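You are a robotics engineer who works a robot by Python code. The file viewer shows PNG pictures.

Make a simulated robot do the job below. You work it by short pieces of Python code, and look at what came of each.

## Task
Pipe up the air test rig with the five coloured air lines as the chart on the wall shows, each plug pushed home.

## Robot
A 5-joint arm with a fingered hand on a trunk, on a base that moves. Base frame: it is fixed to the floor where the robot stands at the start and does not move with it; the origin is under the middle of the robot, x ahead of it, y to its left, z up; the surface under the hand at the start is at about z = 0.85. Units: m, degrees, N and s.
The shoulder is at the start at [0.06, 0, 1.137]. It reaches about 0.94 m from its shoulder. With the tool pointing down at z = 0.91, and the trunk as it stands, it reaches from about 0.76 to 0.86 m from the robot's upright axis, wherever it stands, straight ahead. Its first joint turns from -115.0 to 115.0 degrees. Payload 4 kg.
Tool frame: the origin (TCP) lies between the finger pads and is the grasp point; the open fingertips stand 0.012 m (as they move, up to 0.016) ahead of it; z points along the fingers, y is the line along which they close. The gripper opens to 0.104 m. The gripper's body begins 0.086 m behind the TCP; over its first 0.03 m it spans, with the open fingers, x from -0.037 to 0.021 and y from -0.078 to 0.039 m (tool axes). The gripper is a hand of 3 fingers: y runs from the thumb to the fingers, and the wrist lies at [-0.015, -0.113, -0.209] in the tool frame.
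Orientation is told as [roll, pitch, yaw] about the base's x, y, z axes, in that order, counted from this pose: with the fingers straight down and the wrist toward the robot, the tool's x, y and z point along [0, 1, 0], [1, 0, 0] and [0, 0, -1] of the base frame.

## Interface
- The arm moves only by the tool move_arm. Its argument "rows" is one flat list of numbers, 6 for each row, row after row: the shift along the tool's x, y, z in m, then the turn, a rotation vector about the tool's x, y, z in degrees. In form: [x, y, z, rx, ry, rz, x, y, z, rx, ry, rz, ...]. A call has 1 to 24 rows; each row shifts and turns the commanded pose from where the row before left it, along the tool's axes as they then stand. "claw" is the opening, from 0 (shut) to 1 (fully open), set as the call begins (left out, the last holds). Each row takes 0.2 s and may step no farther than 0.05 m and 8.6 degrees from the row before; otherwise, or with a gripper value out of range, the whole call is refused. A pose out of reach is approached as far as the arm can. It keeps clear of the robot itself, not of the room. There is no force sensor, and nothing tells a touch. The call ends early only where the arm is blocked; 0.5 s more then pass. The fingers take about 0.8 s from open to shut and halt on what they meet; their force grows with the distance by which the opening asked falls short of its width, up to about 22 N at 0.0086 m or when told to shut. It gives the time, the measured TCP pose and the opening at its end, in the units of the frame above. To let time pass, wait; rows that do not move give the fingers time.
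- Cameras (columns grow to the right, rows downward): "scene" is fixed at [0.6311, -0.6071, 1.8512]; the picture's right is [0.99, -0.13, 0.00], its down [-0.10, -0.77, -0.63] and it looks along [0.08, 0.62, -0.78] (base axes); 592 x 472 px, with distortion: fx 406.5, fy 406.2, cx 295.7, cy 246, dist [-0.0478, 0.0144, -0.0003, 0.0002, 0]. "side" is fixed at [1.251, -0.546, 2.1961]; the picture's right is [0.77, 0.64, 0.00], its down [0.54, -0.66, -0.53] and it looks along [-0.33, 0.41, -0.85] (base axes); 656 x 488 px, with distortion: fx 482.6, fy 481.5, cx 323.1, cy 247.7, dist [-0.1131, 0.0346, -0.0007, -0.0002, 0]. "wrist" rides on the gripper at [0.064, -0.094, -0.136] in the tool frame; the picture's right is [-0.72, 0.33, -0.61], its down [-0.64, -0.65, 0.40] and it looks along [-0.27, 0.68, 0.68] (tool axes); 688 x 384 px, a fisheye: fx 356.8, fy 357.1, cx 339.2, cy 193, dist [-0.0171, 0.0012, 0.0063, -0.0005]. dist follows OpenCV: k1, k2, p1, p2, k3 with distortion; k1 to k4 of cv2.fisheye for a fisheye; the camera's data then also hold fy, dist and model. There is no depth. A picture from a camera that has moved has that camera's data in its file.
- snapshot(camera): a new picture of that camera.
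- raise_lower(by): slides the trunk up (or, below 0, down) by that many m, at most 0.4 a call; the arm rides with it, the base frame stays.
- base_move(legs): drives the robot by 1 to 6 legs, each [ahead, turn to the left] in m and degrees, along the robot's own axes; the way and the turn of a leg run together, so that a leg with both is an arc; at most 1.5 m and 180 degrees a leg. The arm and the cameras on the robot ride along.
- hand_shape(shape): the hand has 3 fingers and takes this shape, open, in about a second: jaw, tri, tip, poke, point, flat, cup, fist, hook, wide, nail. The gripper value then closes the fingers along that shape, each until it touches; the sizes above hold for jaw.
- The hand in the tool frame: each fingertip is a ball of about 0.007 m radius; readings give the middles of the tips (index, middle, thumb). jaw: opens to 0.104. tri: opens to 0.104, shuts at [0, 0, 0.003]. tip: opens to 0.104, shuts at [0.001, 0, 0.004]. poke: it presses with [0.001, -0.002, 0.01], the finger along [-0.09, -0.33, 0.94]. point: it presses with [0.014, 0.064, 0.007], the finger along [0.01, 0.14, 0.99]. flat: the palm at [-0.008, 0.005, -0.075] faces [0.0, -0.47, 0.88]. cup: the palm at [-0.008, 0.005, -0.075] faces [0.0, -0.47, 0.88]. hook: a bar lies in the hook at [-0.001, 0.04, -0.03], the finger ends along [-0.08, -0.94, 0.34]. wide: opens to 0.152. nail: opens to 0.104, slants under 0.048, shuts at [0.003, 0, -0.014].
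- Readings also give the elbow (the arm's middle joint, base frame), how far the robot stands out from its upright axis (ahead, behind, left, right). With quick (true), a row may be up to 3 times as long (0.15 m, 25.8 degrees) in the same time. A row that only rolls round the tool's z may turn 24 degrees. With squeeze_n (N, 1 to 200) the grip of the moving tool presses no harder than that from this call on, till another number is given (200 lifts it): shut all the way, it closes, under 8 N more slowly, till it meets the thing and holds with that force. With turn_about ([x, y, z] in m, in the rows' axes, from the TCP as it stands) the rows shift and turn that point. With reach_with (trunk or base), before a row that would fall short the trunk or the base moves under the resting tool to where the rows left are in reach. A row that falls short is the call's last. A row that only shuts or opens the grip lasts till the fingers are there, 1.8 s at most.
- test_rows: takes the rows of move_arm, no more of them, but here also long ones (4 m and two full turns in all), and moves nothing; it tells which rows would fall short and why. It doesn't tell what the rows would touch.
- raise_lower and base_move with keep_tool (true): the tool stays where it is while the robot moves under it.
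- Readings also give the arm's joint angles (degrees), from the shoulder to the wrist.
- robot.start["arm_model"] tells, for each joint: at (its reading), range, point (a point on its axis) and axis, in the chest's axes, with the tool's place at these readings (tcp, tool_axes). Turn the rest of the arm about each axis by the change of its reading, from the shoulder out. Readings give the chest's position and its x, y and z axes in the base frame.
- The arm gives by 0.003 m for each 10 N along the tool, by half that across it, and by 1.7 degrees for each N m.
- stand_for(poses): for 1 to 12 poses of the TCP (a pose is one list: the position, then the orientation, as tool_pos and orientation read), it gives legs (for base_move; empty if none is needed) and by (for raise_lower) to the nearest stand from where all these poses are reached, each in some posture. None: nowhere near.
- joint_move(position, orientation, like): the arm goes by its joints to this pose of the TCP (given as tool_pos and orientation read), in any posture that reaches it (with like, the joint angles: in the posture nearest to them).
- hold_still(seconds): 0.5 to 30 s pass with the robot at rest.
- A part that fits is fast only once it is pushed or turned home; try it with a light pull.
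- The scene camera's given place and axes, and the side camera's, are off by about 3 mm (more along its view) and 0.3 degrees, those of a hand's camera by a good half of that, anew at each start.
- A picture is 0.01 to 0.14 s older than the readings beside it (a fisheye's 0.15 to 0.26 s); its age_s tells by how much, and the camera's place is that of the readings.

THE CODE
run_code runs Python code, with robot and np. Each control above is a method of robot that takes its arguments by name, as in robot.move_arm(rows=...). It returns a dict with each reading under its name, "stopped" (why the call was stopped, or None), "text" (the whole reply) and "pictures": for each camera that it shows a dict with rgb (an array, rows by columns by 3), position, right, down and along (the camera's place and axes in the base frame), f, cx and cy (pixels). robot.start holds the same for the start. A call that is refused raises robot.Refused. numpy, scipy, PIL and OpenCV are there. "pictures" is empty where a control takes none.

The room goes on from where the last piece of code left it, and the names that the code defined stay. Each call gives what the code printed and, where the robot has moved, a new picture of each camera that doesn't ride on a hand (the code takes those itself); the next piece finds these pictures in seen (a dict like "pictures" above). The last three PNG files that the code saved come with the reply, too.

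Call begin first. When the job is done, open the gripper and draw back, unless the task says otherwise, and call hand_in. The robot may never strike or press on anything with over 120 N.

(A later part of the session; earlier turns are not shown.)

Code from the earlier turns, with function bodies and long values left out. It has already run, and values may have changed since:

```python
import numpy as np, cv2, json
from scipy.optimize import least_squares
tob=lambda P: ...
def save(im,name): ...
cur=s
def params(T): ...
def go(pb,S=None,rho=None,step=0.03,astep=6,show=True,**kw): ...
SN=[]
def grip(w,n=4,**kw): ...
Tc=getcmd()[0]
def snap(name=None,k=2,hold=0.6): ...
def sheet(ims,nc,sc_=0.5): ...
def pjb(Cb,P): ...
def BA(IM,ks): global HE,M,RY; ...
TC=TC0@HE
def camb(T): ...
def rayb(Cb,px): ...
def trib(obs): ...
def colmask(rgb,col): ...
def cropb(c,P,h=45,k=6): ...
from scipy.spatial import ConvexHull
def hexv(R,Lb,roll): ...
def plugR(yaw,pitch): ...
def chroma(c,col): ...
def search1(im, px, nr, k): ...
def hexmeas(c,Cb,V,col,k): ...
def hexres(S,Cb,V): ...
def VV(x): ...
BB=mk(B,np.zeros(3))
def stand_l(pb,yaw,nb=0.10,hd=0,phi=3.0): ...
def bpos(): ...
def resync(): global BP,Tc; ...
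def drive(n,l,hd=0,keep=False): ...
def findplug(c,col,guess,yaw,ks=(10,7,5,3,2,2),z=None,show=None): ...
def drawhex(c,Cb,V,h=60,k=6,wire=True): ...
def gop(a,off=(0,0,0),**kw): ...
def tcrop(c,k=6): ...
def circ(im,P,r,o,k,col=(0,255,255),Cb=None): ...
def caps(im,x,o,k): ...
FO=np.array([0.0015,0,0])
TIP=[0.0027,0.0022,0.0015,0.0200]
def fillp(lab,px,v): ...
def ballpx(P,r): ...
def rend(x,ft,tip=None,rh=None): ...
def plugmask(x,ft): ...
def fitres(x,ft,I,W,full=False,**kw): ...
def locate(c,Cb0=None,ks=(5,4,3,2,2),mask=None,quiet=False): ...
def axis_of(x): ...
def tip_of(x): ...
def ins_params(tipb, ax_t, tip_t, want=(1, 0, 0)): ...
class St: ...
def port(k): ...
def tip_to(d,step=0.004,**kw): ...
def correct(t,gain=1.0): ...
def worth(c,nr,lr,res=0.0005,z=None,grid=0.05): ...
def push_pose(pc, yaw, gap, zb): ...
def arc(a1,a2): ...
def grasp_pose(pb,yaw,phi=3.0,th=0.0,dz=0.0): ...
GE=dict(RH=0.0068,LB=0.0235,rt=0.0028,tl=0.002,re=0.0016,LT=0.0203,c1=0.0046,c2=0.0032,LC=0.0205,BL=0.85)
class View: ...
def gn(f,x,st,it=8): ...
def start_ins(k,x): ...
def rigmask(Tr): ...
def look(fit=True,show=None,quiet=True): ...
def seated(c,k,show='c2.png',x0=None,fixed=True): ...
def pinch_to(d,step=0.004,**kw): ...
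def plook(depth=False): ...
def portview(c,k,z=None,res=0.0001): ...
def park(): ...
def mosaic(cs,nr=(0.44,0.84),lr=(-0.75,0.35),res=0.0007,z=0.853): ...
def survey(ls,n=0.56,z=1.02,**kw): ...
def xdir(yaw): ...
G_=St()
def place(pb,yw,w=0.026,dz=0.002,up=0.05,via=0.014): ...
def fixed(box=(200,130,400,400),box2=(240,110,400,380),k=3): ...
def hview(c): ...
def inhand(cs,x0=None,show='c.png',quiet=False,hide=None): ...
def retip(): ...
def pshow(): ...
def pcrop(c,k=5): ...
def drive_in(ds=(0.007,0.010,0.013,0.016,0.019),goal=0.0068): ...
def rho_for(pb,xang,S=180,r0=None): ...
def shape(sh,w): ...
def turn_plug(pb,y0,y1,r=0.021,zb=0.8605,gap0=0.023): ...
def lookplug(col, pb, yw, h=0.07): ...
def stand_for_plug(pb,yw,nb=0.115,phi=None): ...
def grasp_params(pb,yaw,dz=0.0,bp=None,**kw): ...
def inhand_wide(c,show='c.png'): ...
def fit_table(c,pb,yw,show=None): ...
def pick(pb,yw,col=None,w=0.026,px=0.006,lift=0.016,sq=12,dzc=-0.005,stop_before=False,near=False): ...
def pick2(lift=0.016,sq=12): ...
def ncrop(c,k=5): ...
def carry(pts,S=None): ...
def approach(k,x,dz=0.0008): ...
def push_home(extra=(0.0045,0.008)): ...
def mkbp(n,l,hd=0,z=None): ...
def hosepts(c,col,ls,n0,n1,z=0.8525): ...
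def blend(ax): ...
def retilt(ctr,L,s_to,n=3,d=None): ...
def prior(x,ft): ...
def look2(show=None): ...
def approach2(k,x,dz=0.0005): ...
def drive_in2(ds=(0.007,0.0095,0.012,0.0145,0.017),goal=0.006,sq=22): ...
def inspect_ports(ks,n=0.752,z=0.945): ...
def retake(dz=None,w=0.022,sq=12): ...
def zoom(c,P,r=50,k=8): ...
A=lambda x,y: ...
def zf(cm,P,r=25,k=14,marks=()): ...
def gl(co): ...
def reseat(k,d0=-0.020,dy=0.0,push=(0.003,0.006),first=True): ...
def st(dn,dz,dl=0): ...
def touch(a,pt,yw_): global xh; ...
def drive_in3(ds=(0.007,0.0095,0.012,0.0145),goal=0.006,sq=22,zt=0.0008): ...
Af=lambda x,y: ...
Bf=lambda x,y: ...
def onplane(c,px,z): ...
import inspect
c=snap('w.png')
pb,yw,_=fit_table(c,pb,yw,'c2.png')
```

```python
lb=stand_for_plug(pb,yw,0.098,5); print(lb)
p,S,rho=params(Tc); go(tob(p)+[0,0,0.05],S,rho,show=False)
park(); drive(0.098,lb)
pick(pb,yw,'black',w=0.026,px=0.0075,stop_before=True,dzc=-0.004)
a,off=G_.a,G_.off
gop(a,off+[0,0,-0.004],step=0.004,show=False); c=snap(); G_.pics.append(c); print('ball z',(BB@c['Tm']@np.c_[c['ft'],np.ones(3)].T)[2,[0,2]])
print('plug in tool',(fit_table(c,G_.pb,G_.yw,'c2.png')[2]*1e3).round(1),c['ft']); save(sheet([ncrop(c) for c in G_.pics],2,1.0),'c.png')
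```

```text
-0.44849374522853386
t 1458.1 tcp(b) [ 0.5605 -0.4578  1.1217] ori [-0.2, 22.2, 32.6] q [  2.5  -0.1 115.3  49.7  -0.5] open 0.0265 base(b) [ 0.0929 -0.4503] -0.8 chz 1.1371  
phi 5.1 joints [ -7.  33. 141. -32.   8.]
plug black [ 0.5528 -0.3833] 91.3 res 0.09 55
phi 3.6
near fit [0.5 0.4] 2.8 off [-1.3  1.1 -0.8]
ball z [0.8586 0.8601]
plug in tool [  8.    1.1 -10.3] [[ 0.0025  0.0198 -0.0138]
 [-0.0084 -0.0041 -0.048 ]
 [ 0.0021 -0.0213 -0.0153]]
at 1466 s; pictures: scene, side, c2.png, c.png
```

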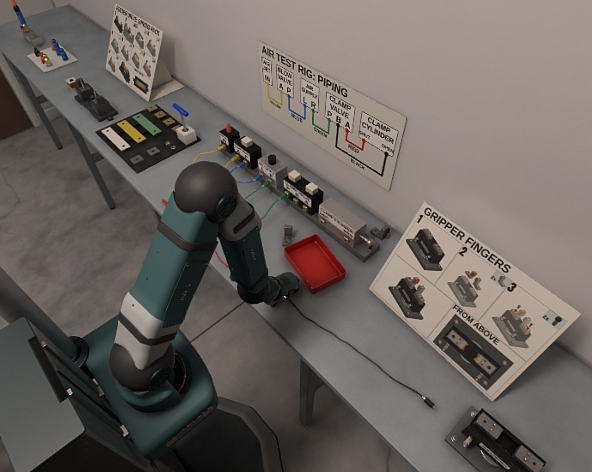

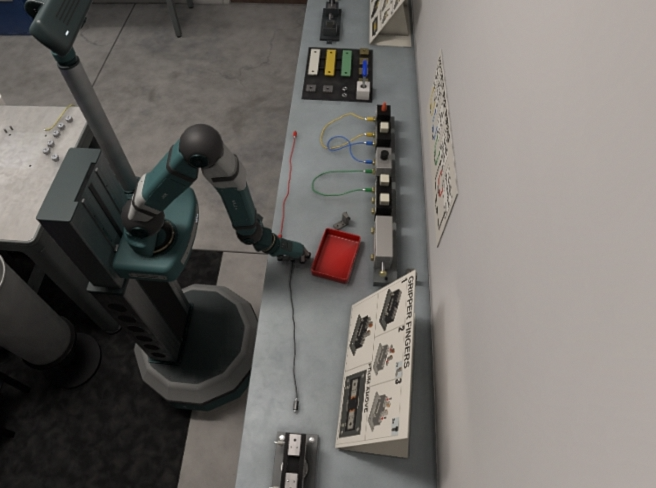

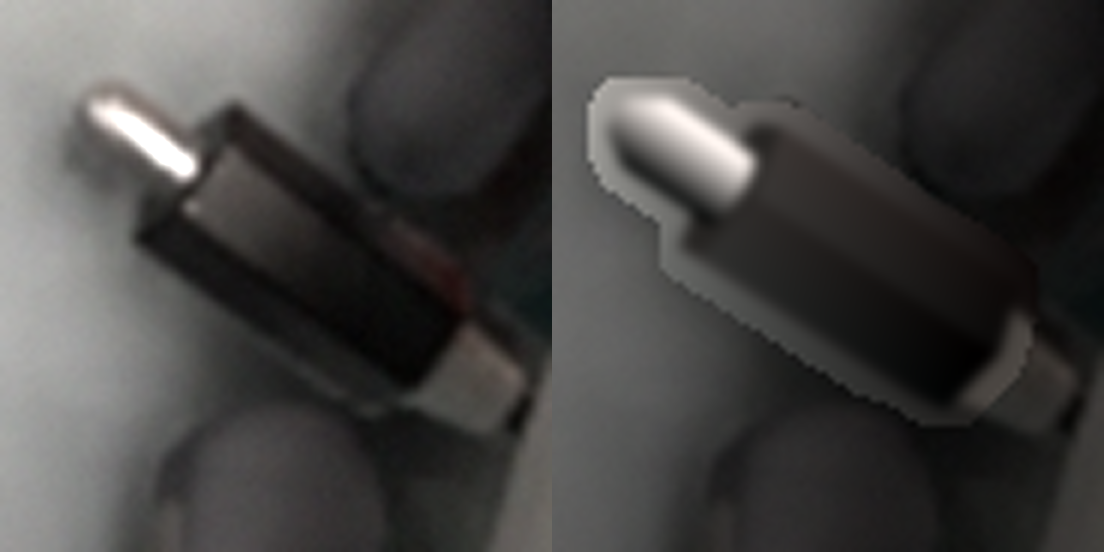

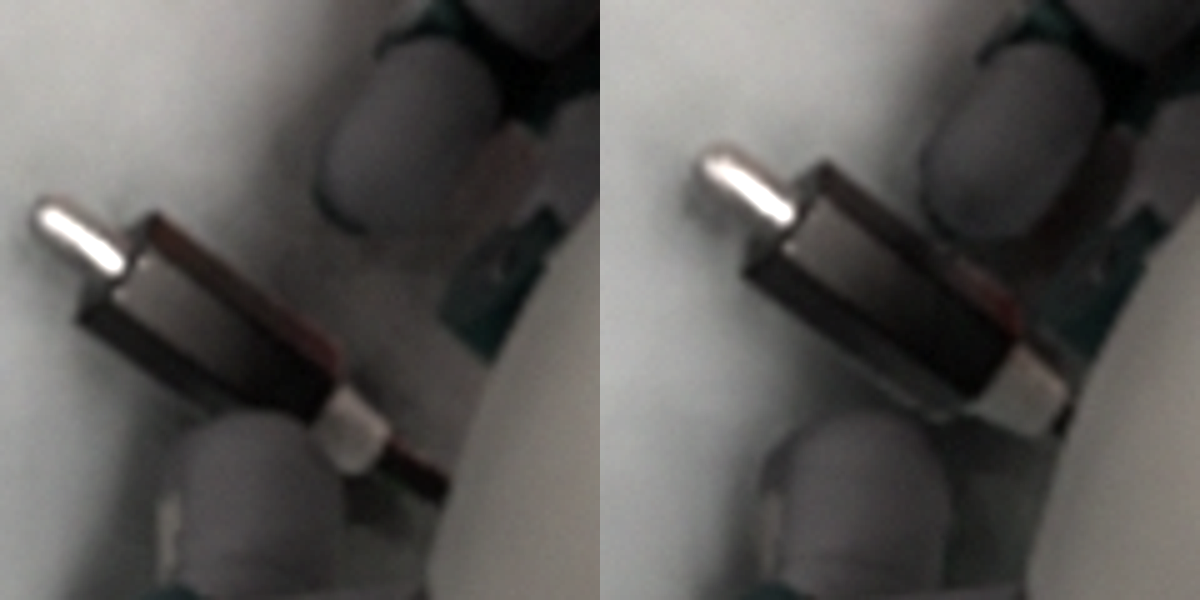

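```python
gop(a,off+[0,0.0005,-0.0052],step=0.004,show=False); c=snap(); ps=[c]; print('ball z',(BB@c['Tm']@np.c_[c['ft'],np.ones(3)].T)[2,[0,2]])
grip(0.0,n=6,squeeze_n=5); ps.append(snap())
gop(a,off+[0,0,0.016],step=0.008,show=False); grip(0.0,n=3,squeeze_n=12); c=snap(); ps.append(c); save(sheet([ncrop(c) for c in ps],3,1.0),'c.png')
xh=inhand(c,np.array([0.0068,-0.002,-0.011,0,-0.1,0.05]),show='c2.png')
```

```text
ball z [0.8588 0.8602]
open 0.0127 [[0.0043, 0.0082, -0.0148], [-0.0078, -0.0035, -0.0512], [0.0022, -0.0163, -0.0165]]
open 0.0064 [[0.0031, 0.0087, -0.0132], [-0.0082, -0.0033, -0.0579], [0.0017, -0.0138, -0.0149]]
in hand c [  7.8  -3.4 -10.5] ang [-7.7  7.2 -2.8] tip [ 27.7  -6.1 -13.1] cost [6.46] prior [-1.1  0.7 -2.8  0.5]
at 1472 s; pictures: scene, side, c.png, c2.png
```

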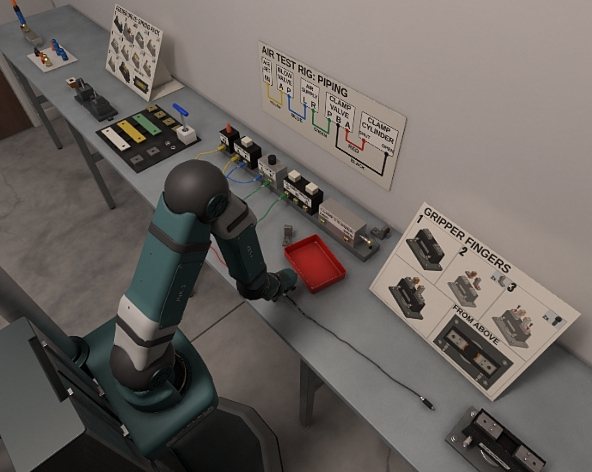

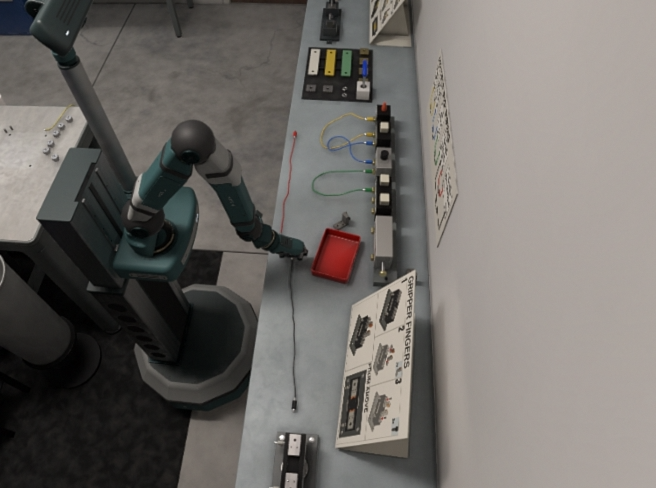

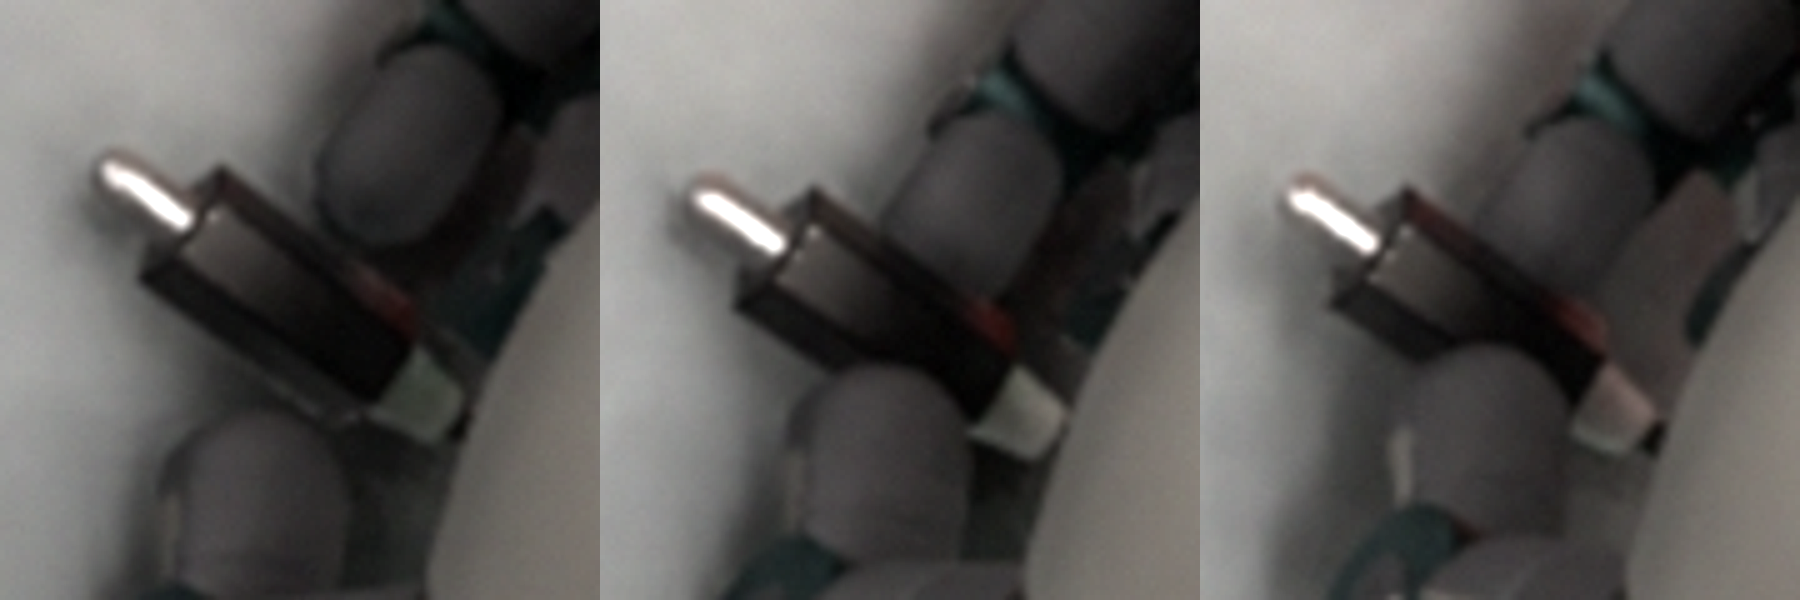

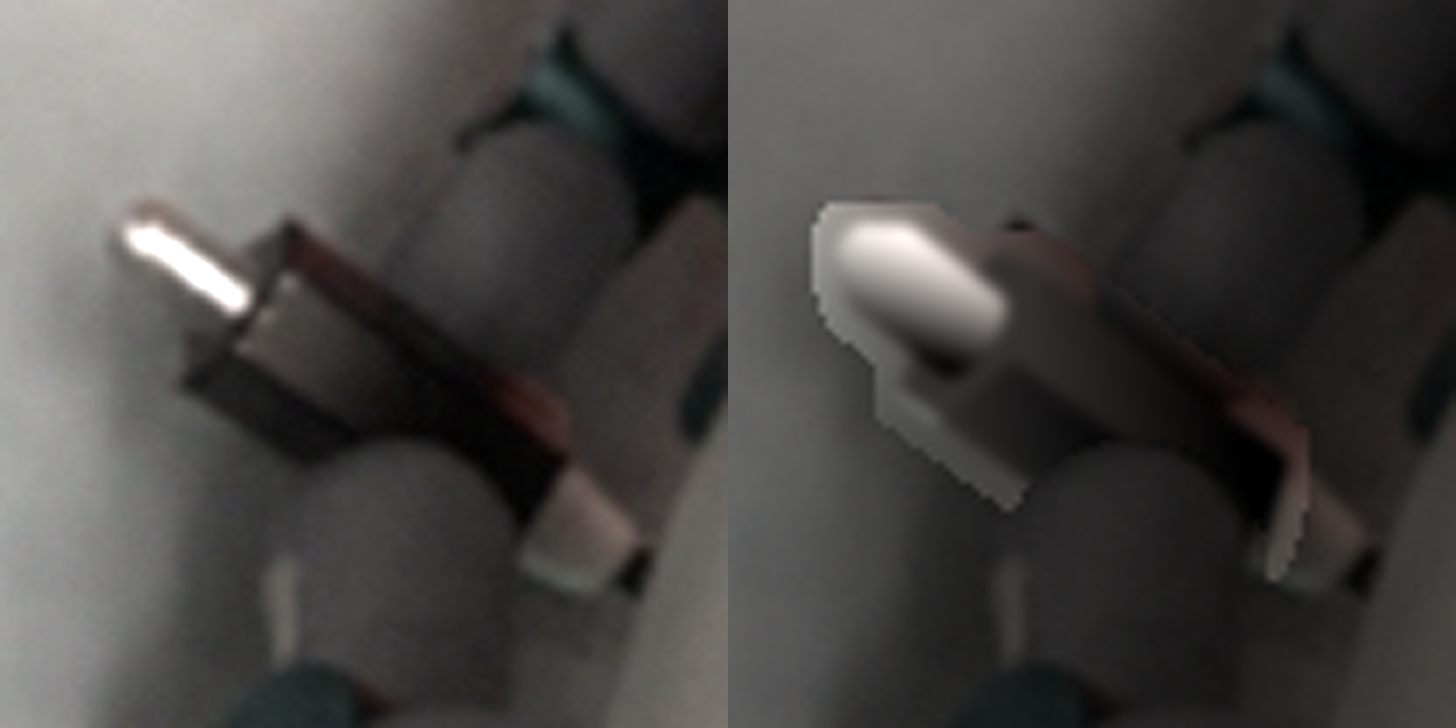

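```python
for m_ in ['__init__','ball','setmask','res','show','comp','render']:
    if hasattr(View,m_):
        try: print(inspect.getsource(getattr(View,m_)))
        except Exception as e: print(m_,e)
print([a for a in dir(View) if not a.startswith('__')])
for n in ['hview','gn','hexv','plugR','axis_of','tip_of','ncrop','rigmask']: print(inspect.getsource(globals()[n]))
last=None
for c_ in SN:
    if c_['open']<0.0135 and 'Tr' in c_:
        s_=(c_['id']//6)
        if s_!=last: print(c_['id'],c_['open'],(c_['ft'][[0,2]].ravel()*1e3).round(1))
        last=s_
```

```text
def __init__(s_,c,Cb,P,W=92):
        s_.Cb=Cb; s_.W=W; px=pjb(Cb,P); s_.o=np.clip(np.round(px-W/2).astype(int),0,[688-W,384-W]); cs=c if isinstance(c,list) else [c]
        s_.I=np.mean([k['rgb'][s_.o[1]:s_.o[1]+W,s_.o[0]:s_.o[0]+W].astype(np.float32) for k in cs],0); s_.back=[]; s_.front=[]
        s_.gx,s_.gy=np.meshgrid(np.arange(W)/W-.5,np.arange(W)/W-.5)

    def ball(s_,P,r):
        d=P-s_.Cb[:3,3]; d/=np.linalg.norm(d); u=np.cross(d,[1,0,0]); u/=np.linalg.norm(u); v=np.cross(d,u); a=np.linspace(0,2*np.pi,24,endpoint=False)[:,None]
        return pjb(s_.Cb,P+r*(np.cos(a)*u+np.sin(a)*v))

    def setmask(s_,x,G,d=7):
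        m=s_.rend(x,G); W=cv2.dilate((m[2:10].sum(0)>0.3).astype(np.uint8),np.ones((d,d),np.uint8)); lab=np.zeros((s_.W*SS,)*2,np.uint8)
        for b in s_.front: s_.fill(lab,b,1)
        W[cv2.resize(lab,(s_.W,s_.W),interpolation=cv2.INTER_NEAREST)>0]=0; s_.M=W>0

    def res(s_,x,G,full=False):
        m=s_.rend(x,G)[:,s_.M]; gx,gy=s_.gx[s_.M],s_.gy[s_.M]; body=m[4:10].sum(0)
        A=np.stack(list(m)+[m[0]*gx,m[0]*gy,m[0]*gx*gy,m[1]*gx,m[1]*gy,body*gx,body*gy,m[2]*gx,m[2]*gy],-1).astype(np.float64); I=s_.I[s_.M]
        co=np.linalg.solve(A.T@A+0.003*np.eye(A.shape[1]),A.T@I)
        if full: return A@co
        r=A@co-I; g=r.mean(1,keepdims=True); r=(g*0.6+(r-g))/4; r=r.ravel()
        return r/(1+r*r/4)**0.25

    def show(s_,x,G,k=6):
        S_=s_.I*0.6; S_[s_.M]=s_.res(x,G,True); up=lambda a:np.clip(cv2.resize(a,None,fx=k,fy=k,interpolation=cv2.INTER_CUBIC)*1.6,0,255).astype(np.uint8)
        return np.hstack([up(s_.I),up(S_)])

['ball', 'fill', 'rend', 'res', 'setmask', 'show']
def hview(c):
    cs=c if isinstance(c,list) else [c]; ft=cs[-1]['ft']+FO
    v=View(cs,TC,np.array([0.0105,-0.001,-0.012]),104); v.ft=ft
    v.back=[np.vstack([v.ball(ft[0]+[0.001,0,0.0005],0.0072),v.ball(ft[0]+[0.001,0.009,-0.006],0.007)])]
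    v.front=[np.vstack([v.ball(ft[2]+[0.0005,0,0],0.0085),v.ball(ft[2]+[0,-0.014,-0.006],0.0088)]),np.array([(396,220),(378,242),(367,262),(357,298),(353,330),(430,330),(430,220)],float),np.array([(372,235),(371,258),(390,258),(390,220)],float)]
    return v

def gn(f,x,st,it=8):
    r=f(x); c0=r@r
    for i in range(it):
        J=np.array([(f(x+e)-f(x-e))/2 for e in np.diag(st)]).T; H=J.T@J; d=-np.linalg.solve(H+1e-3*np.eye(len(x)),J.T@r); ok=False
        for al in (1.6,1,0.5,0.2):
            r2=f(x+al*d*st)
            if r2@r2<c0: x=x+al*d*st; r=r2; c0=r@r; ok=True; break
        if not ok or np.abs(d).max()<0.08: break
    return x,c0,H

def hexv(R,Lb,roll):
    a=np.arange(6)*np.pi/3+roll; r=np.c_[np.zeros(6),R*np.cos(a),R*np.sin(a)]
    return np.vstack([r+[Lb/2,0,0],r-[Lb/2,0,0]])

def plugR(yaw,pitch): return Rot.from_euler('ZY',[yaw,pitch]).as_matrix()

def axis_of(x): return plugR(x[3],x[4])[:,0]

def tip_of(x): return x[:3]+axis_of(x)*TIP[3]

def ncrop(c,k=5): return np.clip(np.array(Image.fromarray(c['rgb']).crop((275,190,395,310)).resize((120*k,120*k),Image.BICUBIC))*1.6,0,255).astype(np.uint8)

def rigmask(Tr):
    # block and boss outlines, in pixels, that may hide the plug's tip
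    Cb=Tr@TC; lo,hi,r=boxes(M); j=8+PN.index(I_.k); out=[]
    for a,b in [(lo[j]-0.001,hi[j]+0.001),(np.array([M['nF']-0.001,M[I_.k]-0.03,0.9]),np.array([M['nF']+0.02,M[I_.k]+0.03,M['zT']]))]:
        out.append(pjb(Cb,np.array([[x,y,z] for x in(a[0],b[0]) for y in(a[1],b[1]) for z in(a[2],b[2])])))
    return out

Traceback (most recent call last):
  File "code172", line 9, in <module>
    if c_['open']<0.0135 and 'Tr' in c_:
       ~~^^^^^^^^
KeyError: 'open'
at 1472 s; pictures: none, as the robot has not moved
```

```python
print(TIP,FO)
last=None
for c_ in SN:
    if c_.get('open',1)<0.0135 and 'Tr' in c_:
        s_=(c_['id']//7)
        if s_!=last: print(c_['id'],c_['open'],(c_['ft'][[0,2]].ravel()*1e3).round(1))
        last=s_
def gcrop(cs,box=(285,205,375,285),k=13,g=0.6):
    cs=cs if isinstance(cs,list) else [cs]
    I=np.mean([c['rgb'].astype(np.float32) for c in cs],0)[box[1]:box[3],box[0]:box[2]]
    I=cv2.resize(I,None,fx=k,fy=k,interpolation=cv2.INTER_CUBIC); I=(np.clip(I/150,0,1)**g*255).astype(np.uint8)
    return I
def drawplug(I,x,Cb=TC,box=(285,205,375,285),k=13,col=(0,255,255)):
    R=plugR(x[3],x[4]); V=hexv(GE['RH'],GE['LB'],x[5])@R.T+x[:3]; f=lambda P:((pjb(Cb,P)-[box[0],box[1]]+0.5)*k)
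    u=f(V); I=I.copy(); cam=Cb[:3,3]
    for i in range(6):
        j=(i+1)%6; nrm=(V[i]+V[j]+V[i+6]+V[j+6])/4-x[:3]
        if nrm@(cam-V[i])>0:
            cv2.polylines(I,[np.round(u[[i,j,j+6,i+6]]*16).astype(np.int32)],True,col,1,cv2.LINE_AA,4)
    if R[:,0]@(cam-V[0])>0: cv2.polylines(I,[np.round(u[:6]*16).astype(np.int32)],True,col,1,cv2.LINE_AA,4)
    a=np.linspace(0,2*np.pi,20); pts=np.vstack([np.c_[np.full(20,s),r*np.cos(a),r*np.sin(a)] for s,r in ((GE['LB']/2,GE['rt']),(GE['LT']-GE['tl'],GE['rt']),(GE['LT'],GE['re']))])@R.T+x[:3]
    w=f(pts); h=ConvexHull(w).vertices; cv2.polylines(I,[np.round(w[h]*16).astype(np.int32)],True,col,1,cv2.LINE_AA,4)
    return I
cs=[snap(hold=0) for i in range(4)]
I=gcrop(cs); save(I,'c.png'); save(drawplug(I,np.array([0.0078,-0.002,-0.0105,0,-0.05,0.2])),'c2.png')
```

```text
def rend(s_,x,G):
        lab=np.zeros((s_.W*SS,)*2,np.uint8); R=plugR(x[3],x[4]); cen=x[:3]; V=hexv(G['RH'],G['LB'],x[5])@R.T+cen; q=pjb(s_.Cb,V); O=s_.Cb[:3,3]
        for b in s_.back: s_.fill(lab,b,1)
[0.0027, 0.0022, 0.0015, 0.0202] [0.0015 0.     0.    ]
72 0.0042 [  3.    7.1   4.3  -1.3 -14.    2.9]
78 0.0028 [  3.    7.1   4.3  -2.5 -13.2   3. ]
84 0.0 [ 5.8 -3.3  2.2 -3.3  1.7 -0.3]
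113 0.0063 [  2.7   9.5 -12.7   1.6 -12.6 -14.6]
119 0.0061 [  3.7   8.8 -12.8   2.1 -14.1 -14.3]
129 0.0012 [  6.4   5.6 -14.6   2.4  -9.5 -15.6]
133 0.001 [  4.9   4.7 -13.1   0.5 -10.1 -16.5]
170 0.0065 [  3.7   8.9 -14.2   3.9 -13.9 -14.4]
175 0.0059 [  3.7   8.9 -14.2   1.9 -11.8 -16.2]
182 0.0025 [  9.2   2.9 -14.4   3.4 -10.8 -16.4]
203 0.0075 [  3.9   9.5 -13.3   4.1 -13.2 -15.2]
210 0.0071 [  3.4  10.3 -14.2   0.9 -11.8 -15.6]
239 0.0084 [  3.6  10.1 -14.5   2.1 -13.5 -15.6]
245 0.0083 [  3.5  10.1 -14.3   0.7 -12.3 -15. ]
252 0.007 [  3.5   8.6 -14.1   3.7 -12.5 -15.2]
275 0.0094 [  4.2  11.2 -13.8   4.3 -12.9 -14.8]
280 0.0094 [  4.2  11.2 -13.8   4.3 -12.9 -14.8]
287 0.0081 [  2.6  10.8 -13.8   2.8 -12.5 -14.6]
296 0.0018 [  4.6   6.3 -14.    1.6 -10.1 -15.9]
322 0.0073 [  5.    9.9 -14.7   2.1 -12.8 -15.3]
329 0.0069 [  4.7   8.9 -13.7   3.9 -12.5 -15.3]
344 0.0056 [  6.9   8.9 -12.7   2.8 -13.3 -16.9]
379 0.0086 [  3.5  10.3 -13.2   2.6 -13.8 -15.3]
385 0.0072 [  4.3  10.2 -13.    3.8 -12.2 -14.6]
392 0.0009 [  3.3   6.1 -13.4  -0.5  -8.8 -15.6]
at 1472 s; pictures: c.png, c2.png
```

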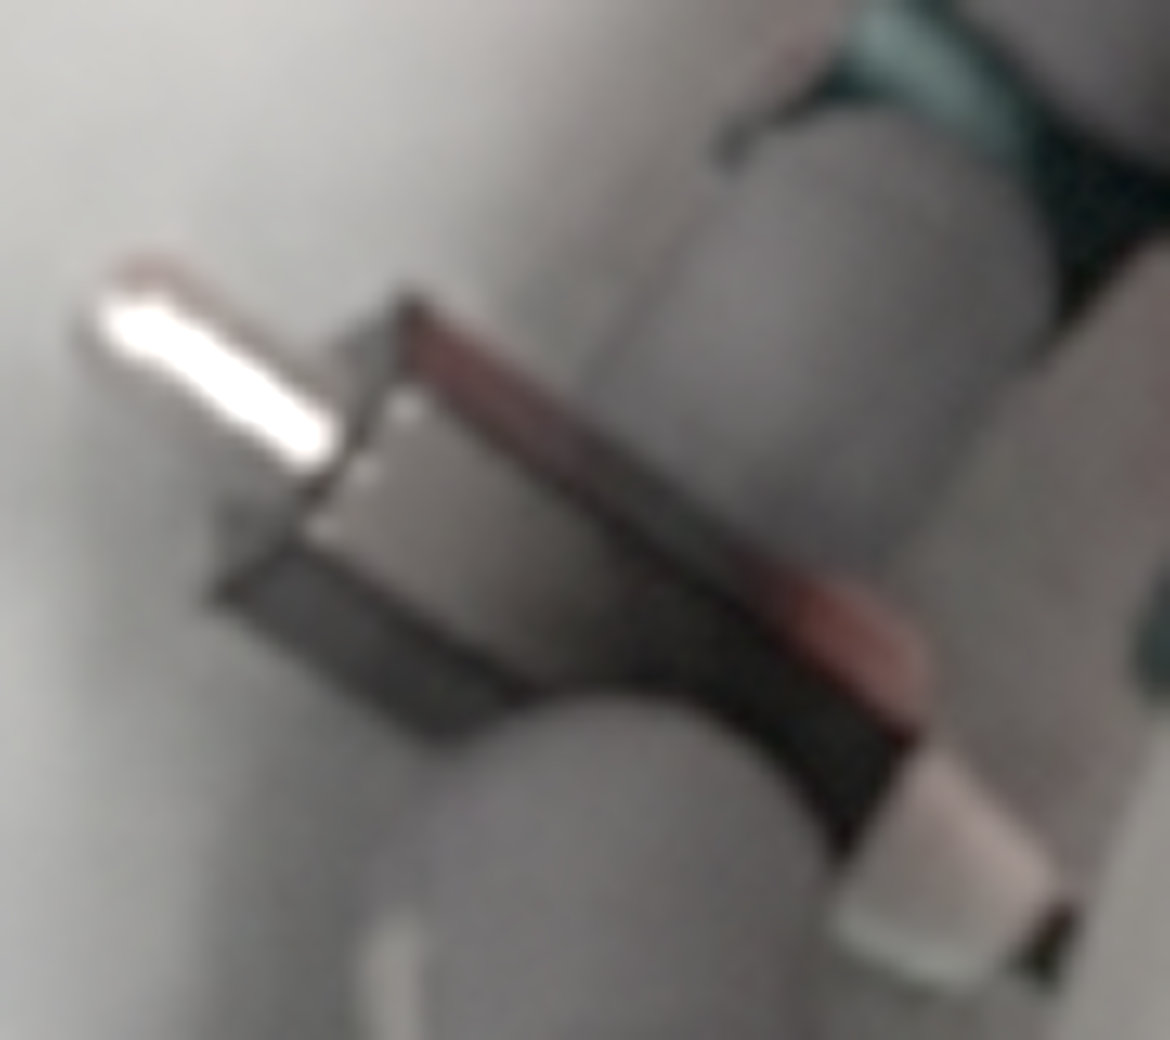

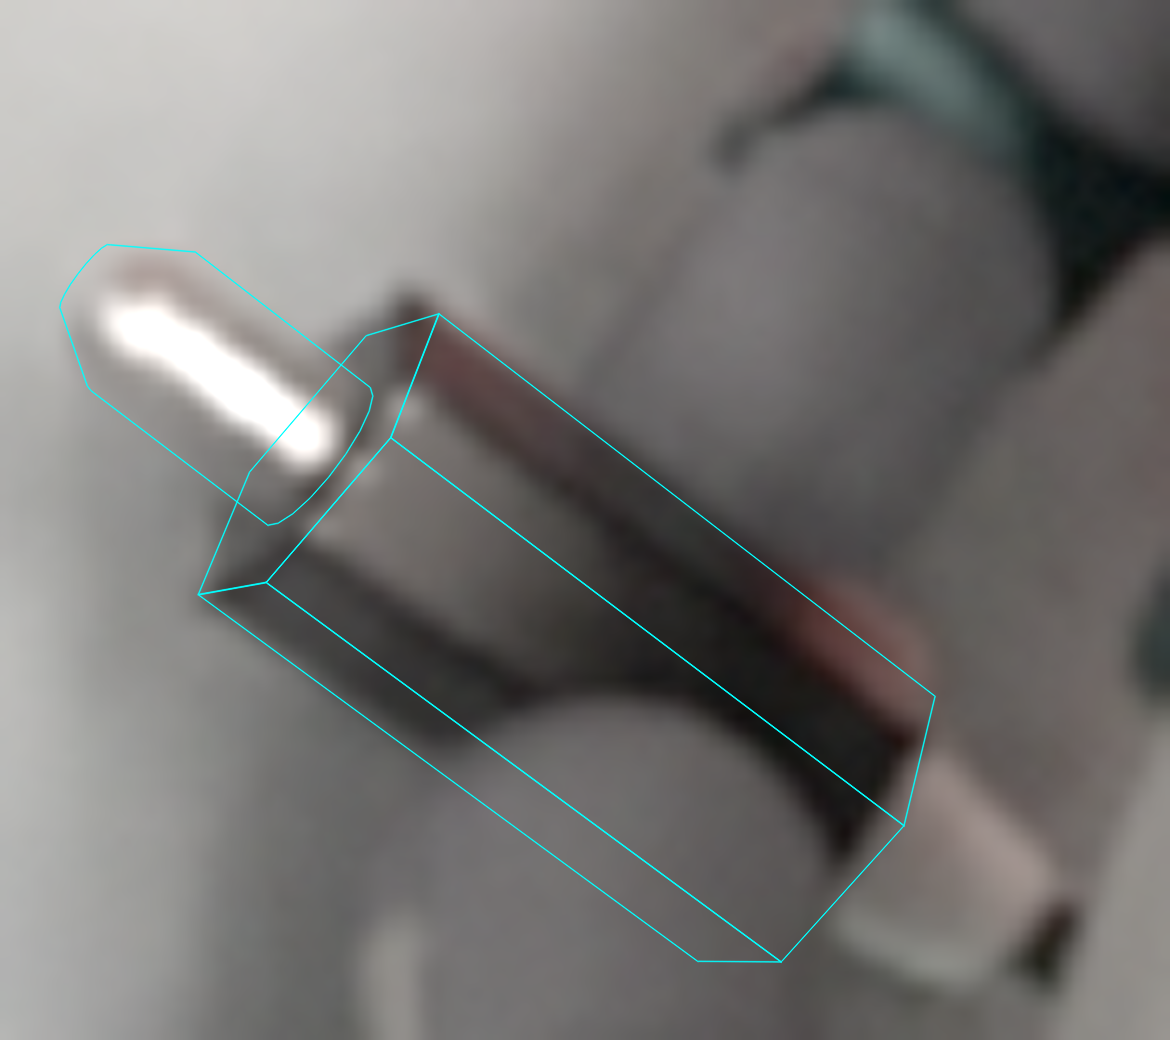

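```python
res_old=View.res
def res_g(s_,x,G,full=False):
    m=s_.rend(x,G)[:,s_.M]; gx,gy=s_.gx[s_.M],s_.gy[s_.M]
    ax=axis_of(x); e=pjb(s_.Cb,np.array([x[:3]-ax*0.01,x[:3]+ax*0.01,x[:3]+ax*0.017])); u=e[1]-e[0]; Ln=np.linalg.norm(u); u/=Ln
    X=(gx+.5)*s_.W+s_.o[0]; Y=(gy+.5)*s_.W+s_.o[1]; c0=(e[0]+e[1])/2
    s=((X-c0[0])*u[0]+(Y-c0[1])*u[1])/Ln*2; t=(-(X-e[2,0])*u[1]+(Y-e[2,1])*u[0])/Ln*20/3
    cols=list(m)+[m[0]*gx,m[0]*gy,m[0]*gx*gy,m[0]*gx*gx,m[0]*gy*gy,m[0]*gx**3*4,m[0]*gy**3*4,m[1]*gx,m[1]*gy,m[2]*t,m[2]*(s-1.7),m[3]*t*0.3,m[10]*t*0.5]
    cols+=[m[2]*np.exp(-(t-t0)**2/0.18) for t0 in (-0.45,0,0.45)]
    for j in range(4,10): cols+=[m[j]*s,m[j]*s*s,m[j]*s**3]
    A=np.stack(cols,-1).astype(np.float64); I=np.minimum(s_.I[s_.M],170); I=np.sqrt(I+8)*16
    co=np.linalg.solve(A.T@A+0.003*np.eye(A.shape[1]),A.T@I)
    if full: return (A@co/16)**2-8
    r=A@co-I; g=r.mean(1,keepdims=True); r=(g*0.9+(r-g)*0.7)/4; r=r.ravel()
    return r/(1+r*r/4)**0.25
View.res=res_g
lm=np.array([(412,290),(385,385),(295,535),(205,603),(218,520),(330,348),(930,665),(920,745)])/13+[285,205]-0.5
ft=cs[-1]['ft']+FO
best=[]
for sgn in (1,-1):
  for ro in np.arange(6)*np.pi/3:
    def f(x):
        V=hexv(GE['RH'],GE['LB'],x[5])@plugR(x[3],x[4]).T+x[:3]; idx=[(sgn*i)%6 for i in range(6)]; idx+= [idx[0]+6,idx[1]+6]
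        return np.r_[(pjb(TC,V[idx])-lm).ravel()/0.7,prior(x,ft)]
    so=least_squares(f,[0.0078,-0.002,-0.0105,0,-0.05,ro],x_scale=[1e-3]*3+[.05]*3); best.append((so.cost,so.x))
xm=min(best,key=lambda a:a[0]); print(xm[0],(xm[1][:3]*1e3).round(1),np.degrees(xm[1][3:]).round(1),(tip_of(xm[1])*1e3).round(1)); xm=xm[1]
for x0 in (xm,np.array([0.0078,-0.002,-0.0105,0,-0.05,0.2]),np.array([0.007,-0.002,-0.0115,0,0.05,0.0])): x=inhand(cs,x0,show='c2.png')
xh=inhand(cs,xm,show='c2.png'); save(drawplug(drawplug(gcrop(cs),xh),xm,col=(255,0,255)),'c.png')
```

```text
5.721783162292367 [  8.4  -2.1 -11.2] [ -0.3  -6.  328.1] [28.5 -2.2 -9.1]
in hand c [  7.9  -1.2 -10.3] ang [ -1.   -4.7 333.6] tip [28.1 -1.6 -8.6] cost [3.7] prior [ 2.4  0.3  0.1 -0.6]
in hand c [  7.8  -1.1 -10.2] ang [-0.6 -5.2 33.2] tip [27.9 -1.3 -8.3] cost [3.73] prior [ 2.5  0.4  0.2 -0.6]
in hand c [  8.   -1.3 -10.3] ang [-0.8 -4.5 33.5] tip [28.1 -1.6 -8.7] cost [3.85] prior [ 2.2  0.3  0.2 -0.5]
in hand c [  7.9  -1.2 -10.3] ang [ -1.   -4.7 333.6] tip [28.1 -1.6 -8.6] cost [3.7] prior [ 2.4  0.3  0.1 -0.6]
at 1472 s; pictures: c2.png, c.png
```

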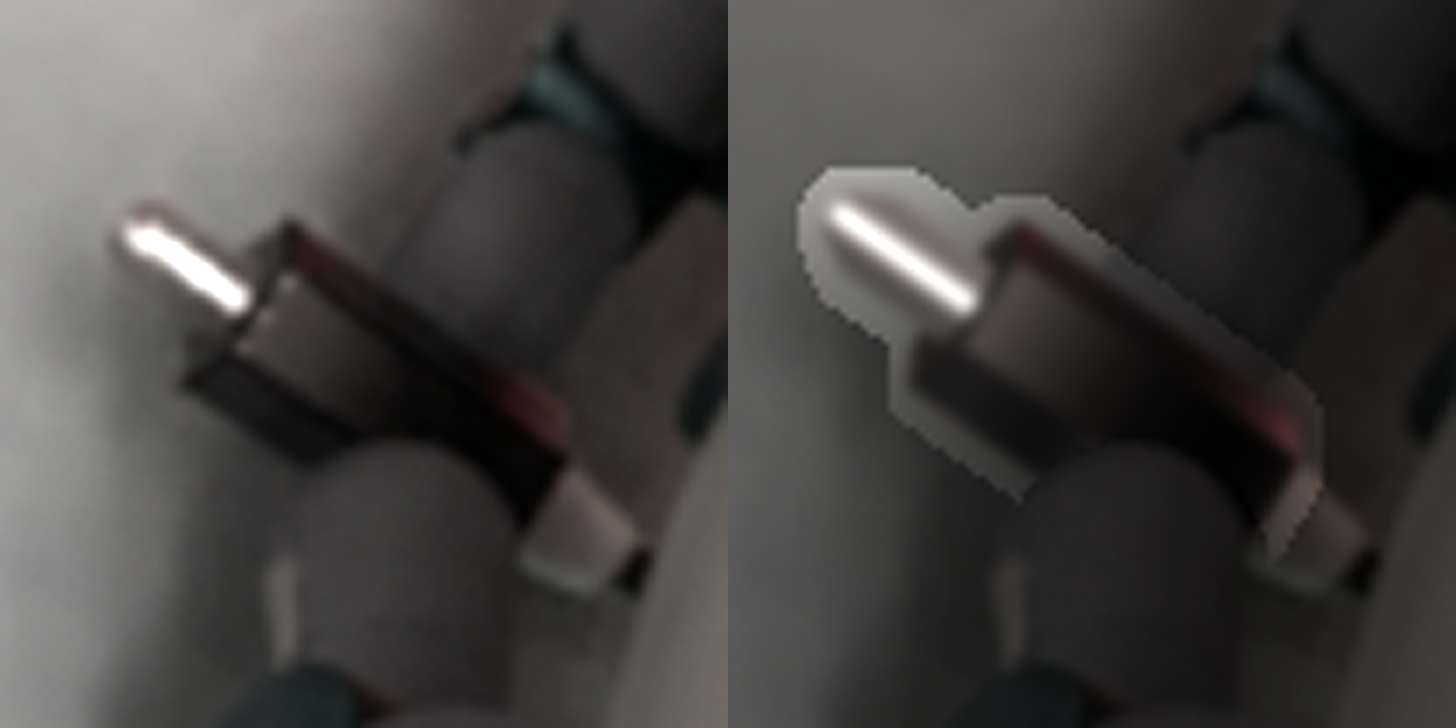

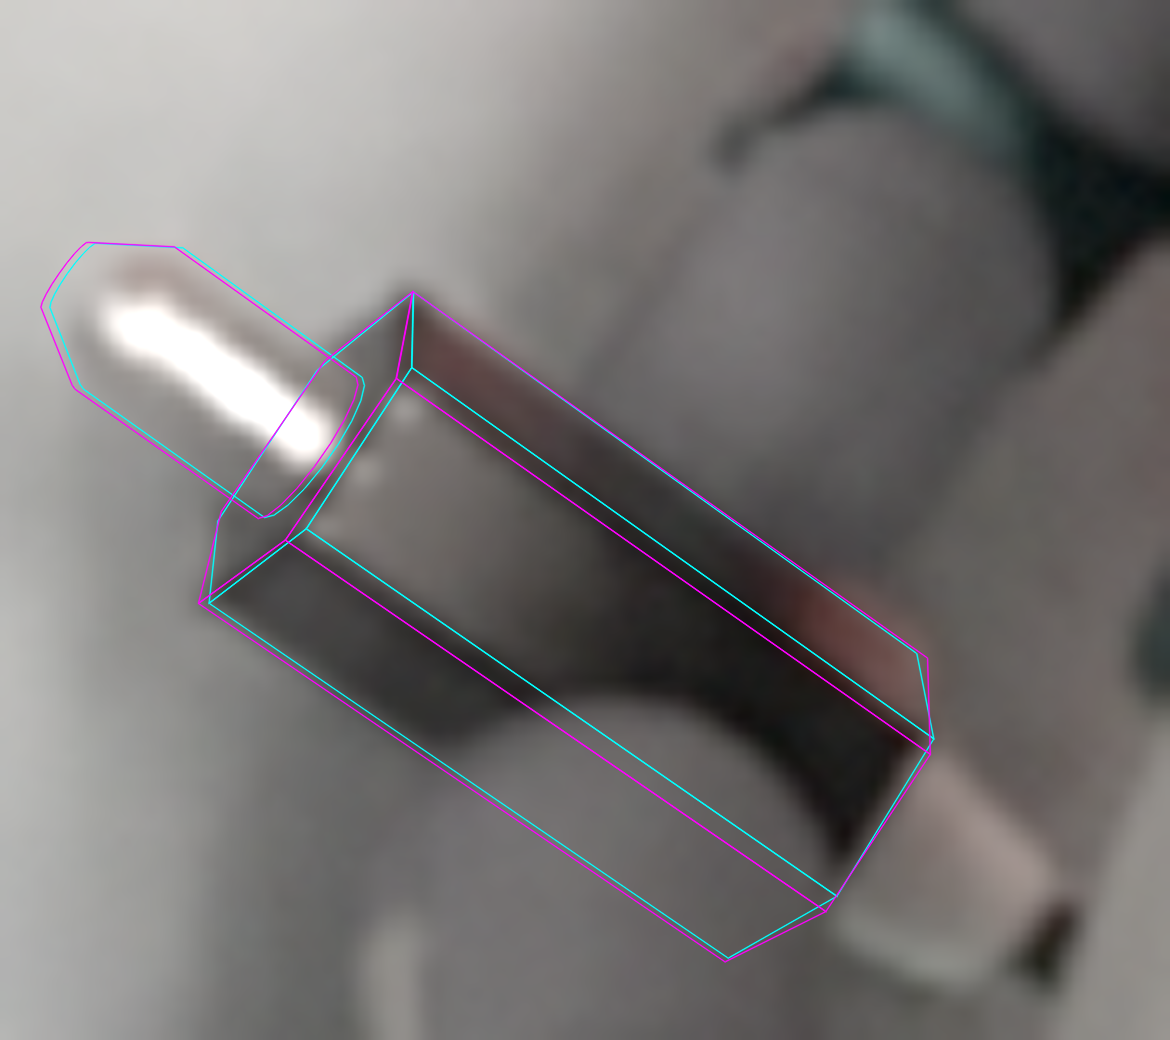

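```python
res_g0=res_g
def res_g(s_,x,G,full=False):
    r=res_g0(s_,x,G,full); return r if full else r*0.6
View.res=res_g
xh=inhand(cs,xh,show=None)
carry([([0.552,-0.375,0.885],92,150),([0.556,-0.33,0.905],90,165),([0.56,-0.29,0.91],90,180)])
print(cur['joints'] if 'joints' in cur else [k for k in cur]); c=snap('w.png'); xh=inhand(c,xh,show='c2.png'); print(cur['opening'])
```

```text
in hand c [  8.4  -2.  -11.3] ang [ -1.2  -4.3 333.2] tip [28.5 -2.4 -9.8] cost [1.37] prior [ 0.9 -0.4 -0.  -0.5]
['stopped', 'text', 'time', 'tool_pos', 'orientation', 'opening', 'shape', 'fingertips', 'joint angles', 'elbow', "joints allow a turn about the tool's z of", 'trunk travel left (down, up)', 'robot x, y, heading', 'stands out', 'chest position', 'chest axes', 'pictures']
in hand c [  9.4  -2.5 -10.1] ang [ -8.4  -1.5 327.4] tip [29.4 -5.4 -9.6] cost [2.08] prior [ 2.6  0.4 -3.2 -0.3]
0.0054
at 1478 s; pictures: scene, side, w.png, c2.png
```

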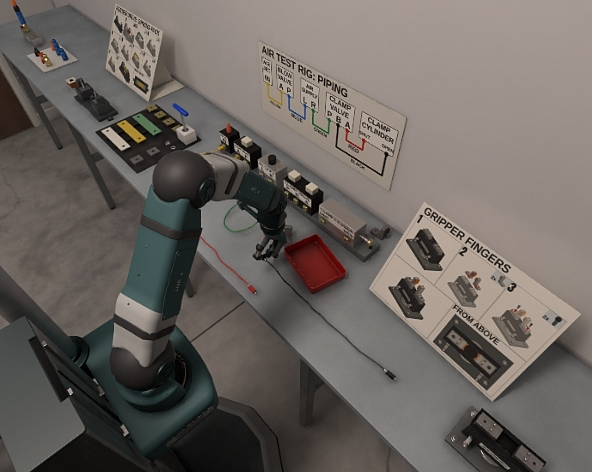

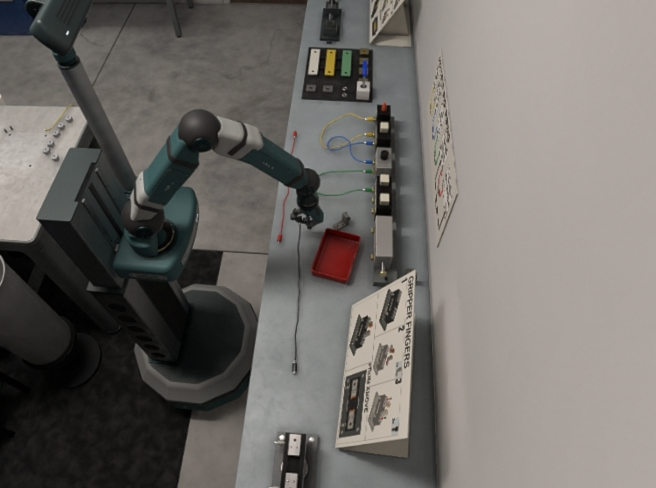

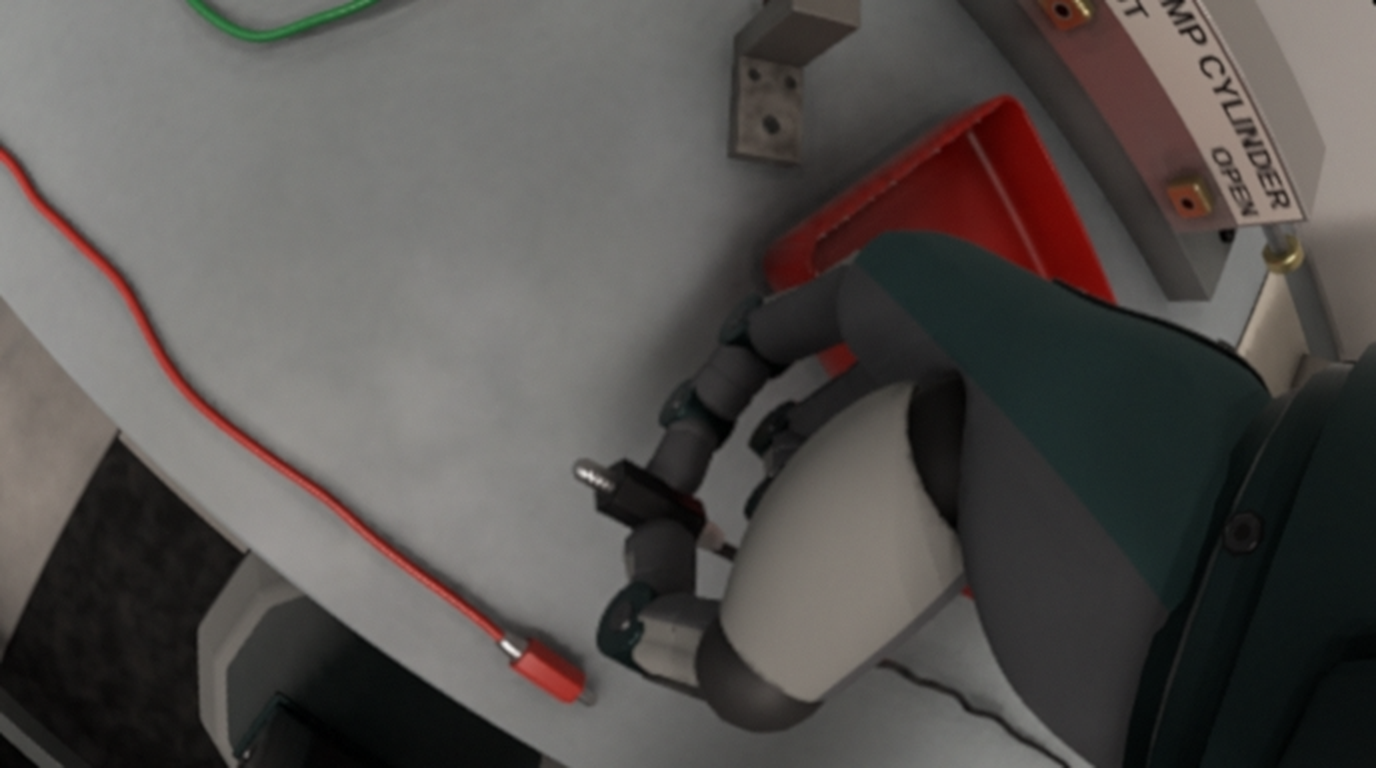

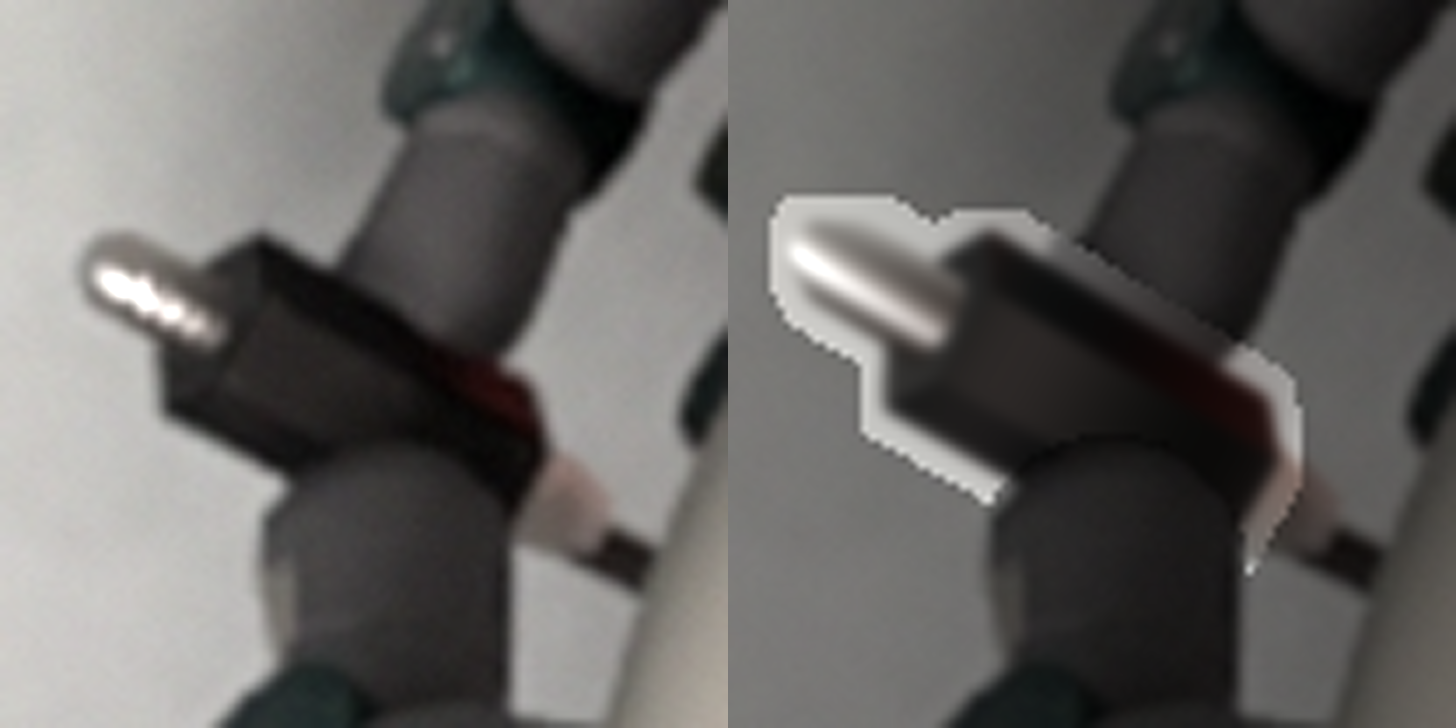

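```python
print(cur['fingertips'],cur['joint angles'])
c1_=c; c=snap(hold=2.0); xh=inhand(c,xh,show=None); print(cur['opening'],cur['fingertips'])
save(np.hstack([gcrop(cs,k=7),gcrop(c1_,k=7),gcrop(c,k=7)]),'c.png')
```

```text
[[0.007, 0.0074, -0.0126], [-0.0082, -0.0033, -0.0579], [0.0034, -0.0146, -0.015]] [-18.9, 32.2, 0.0, 110.0, 0.0, 37.5, 18.1]
in hand c [ 10.4  -2.2 -10. ] ang [ -4.    0.6 324.5] tip [ 30.6  -3.6 -10.2] cost [1.65] prior [ 2.1  0.4 -1.3 -0.1]
0.0052 [[0.007, 0.0074, -0.0126], [-0.0082, -0.0033, -0.0579], [0.0039, -0.0137, -0.0144]]
at 1480 s; pictures: scene, side, c.png
```

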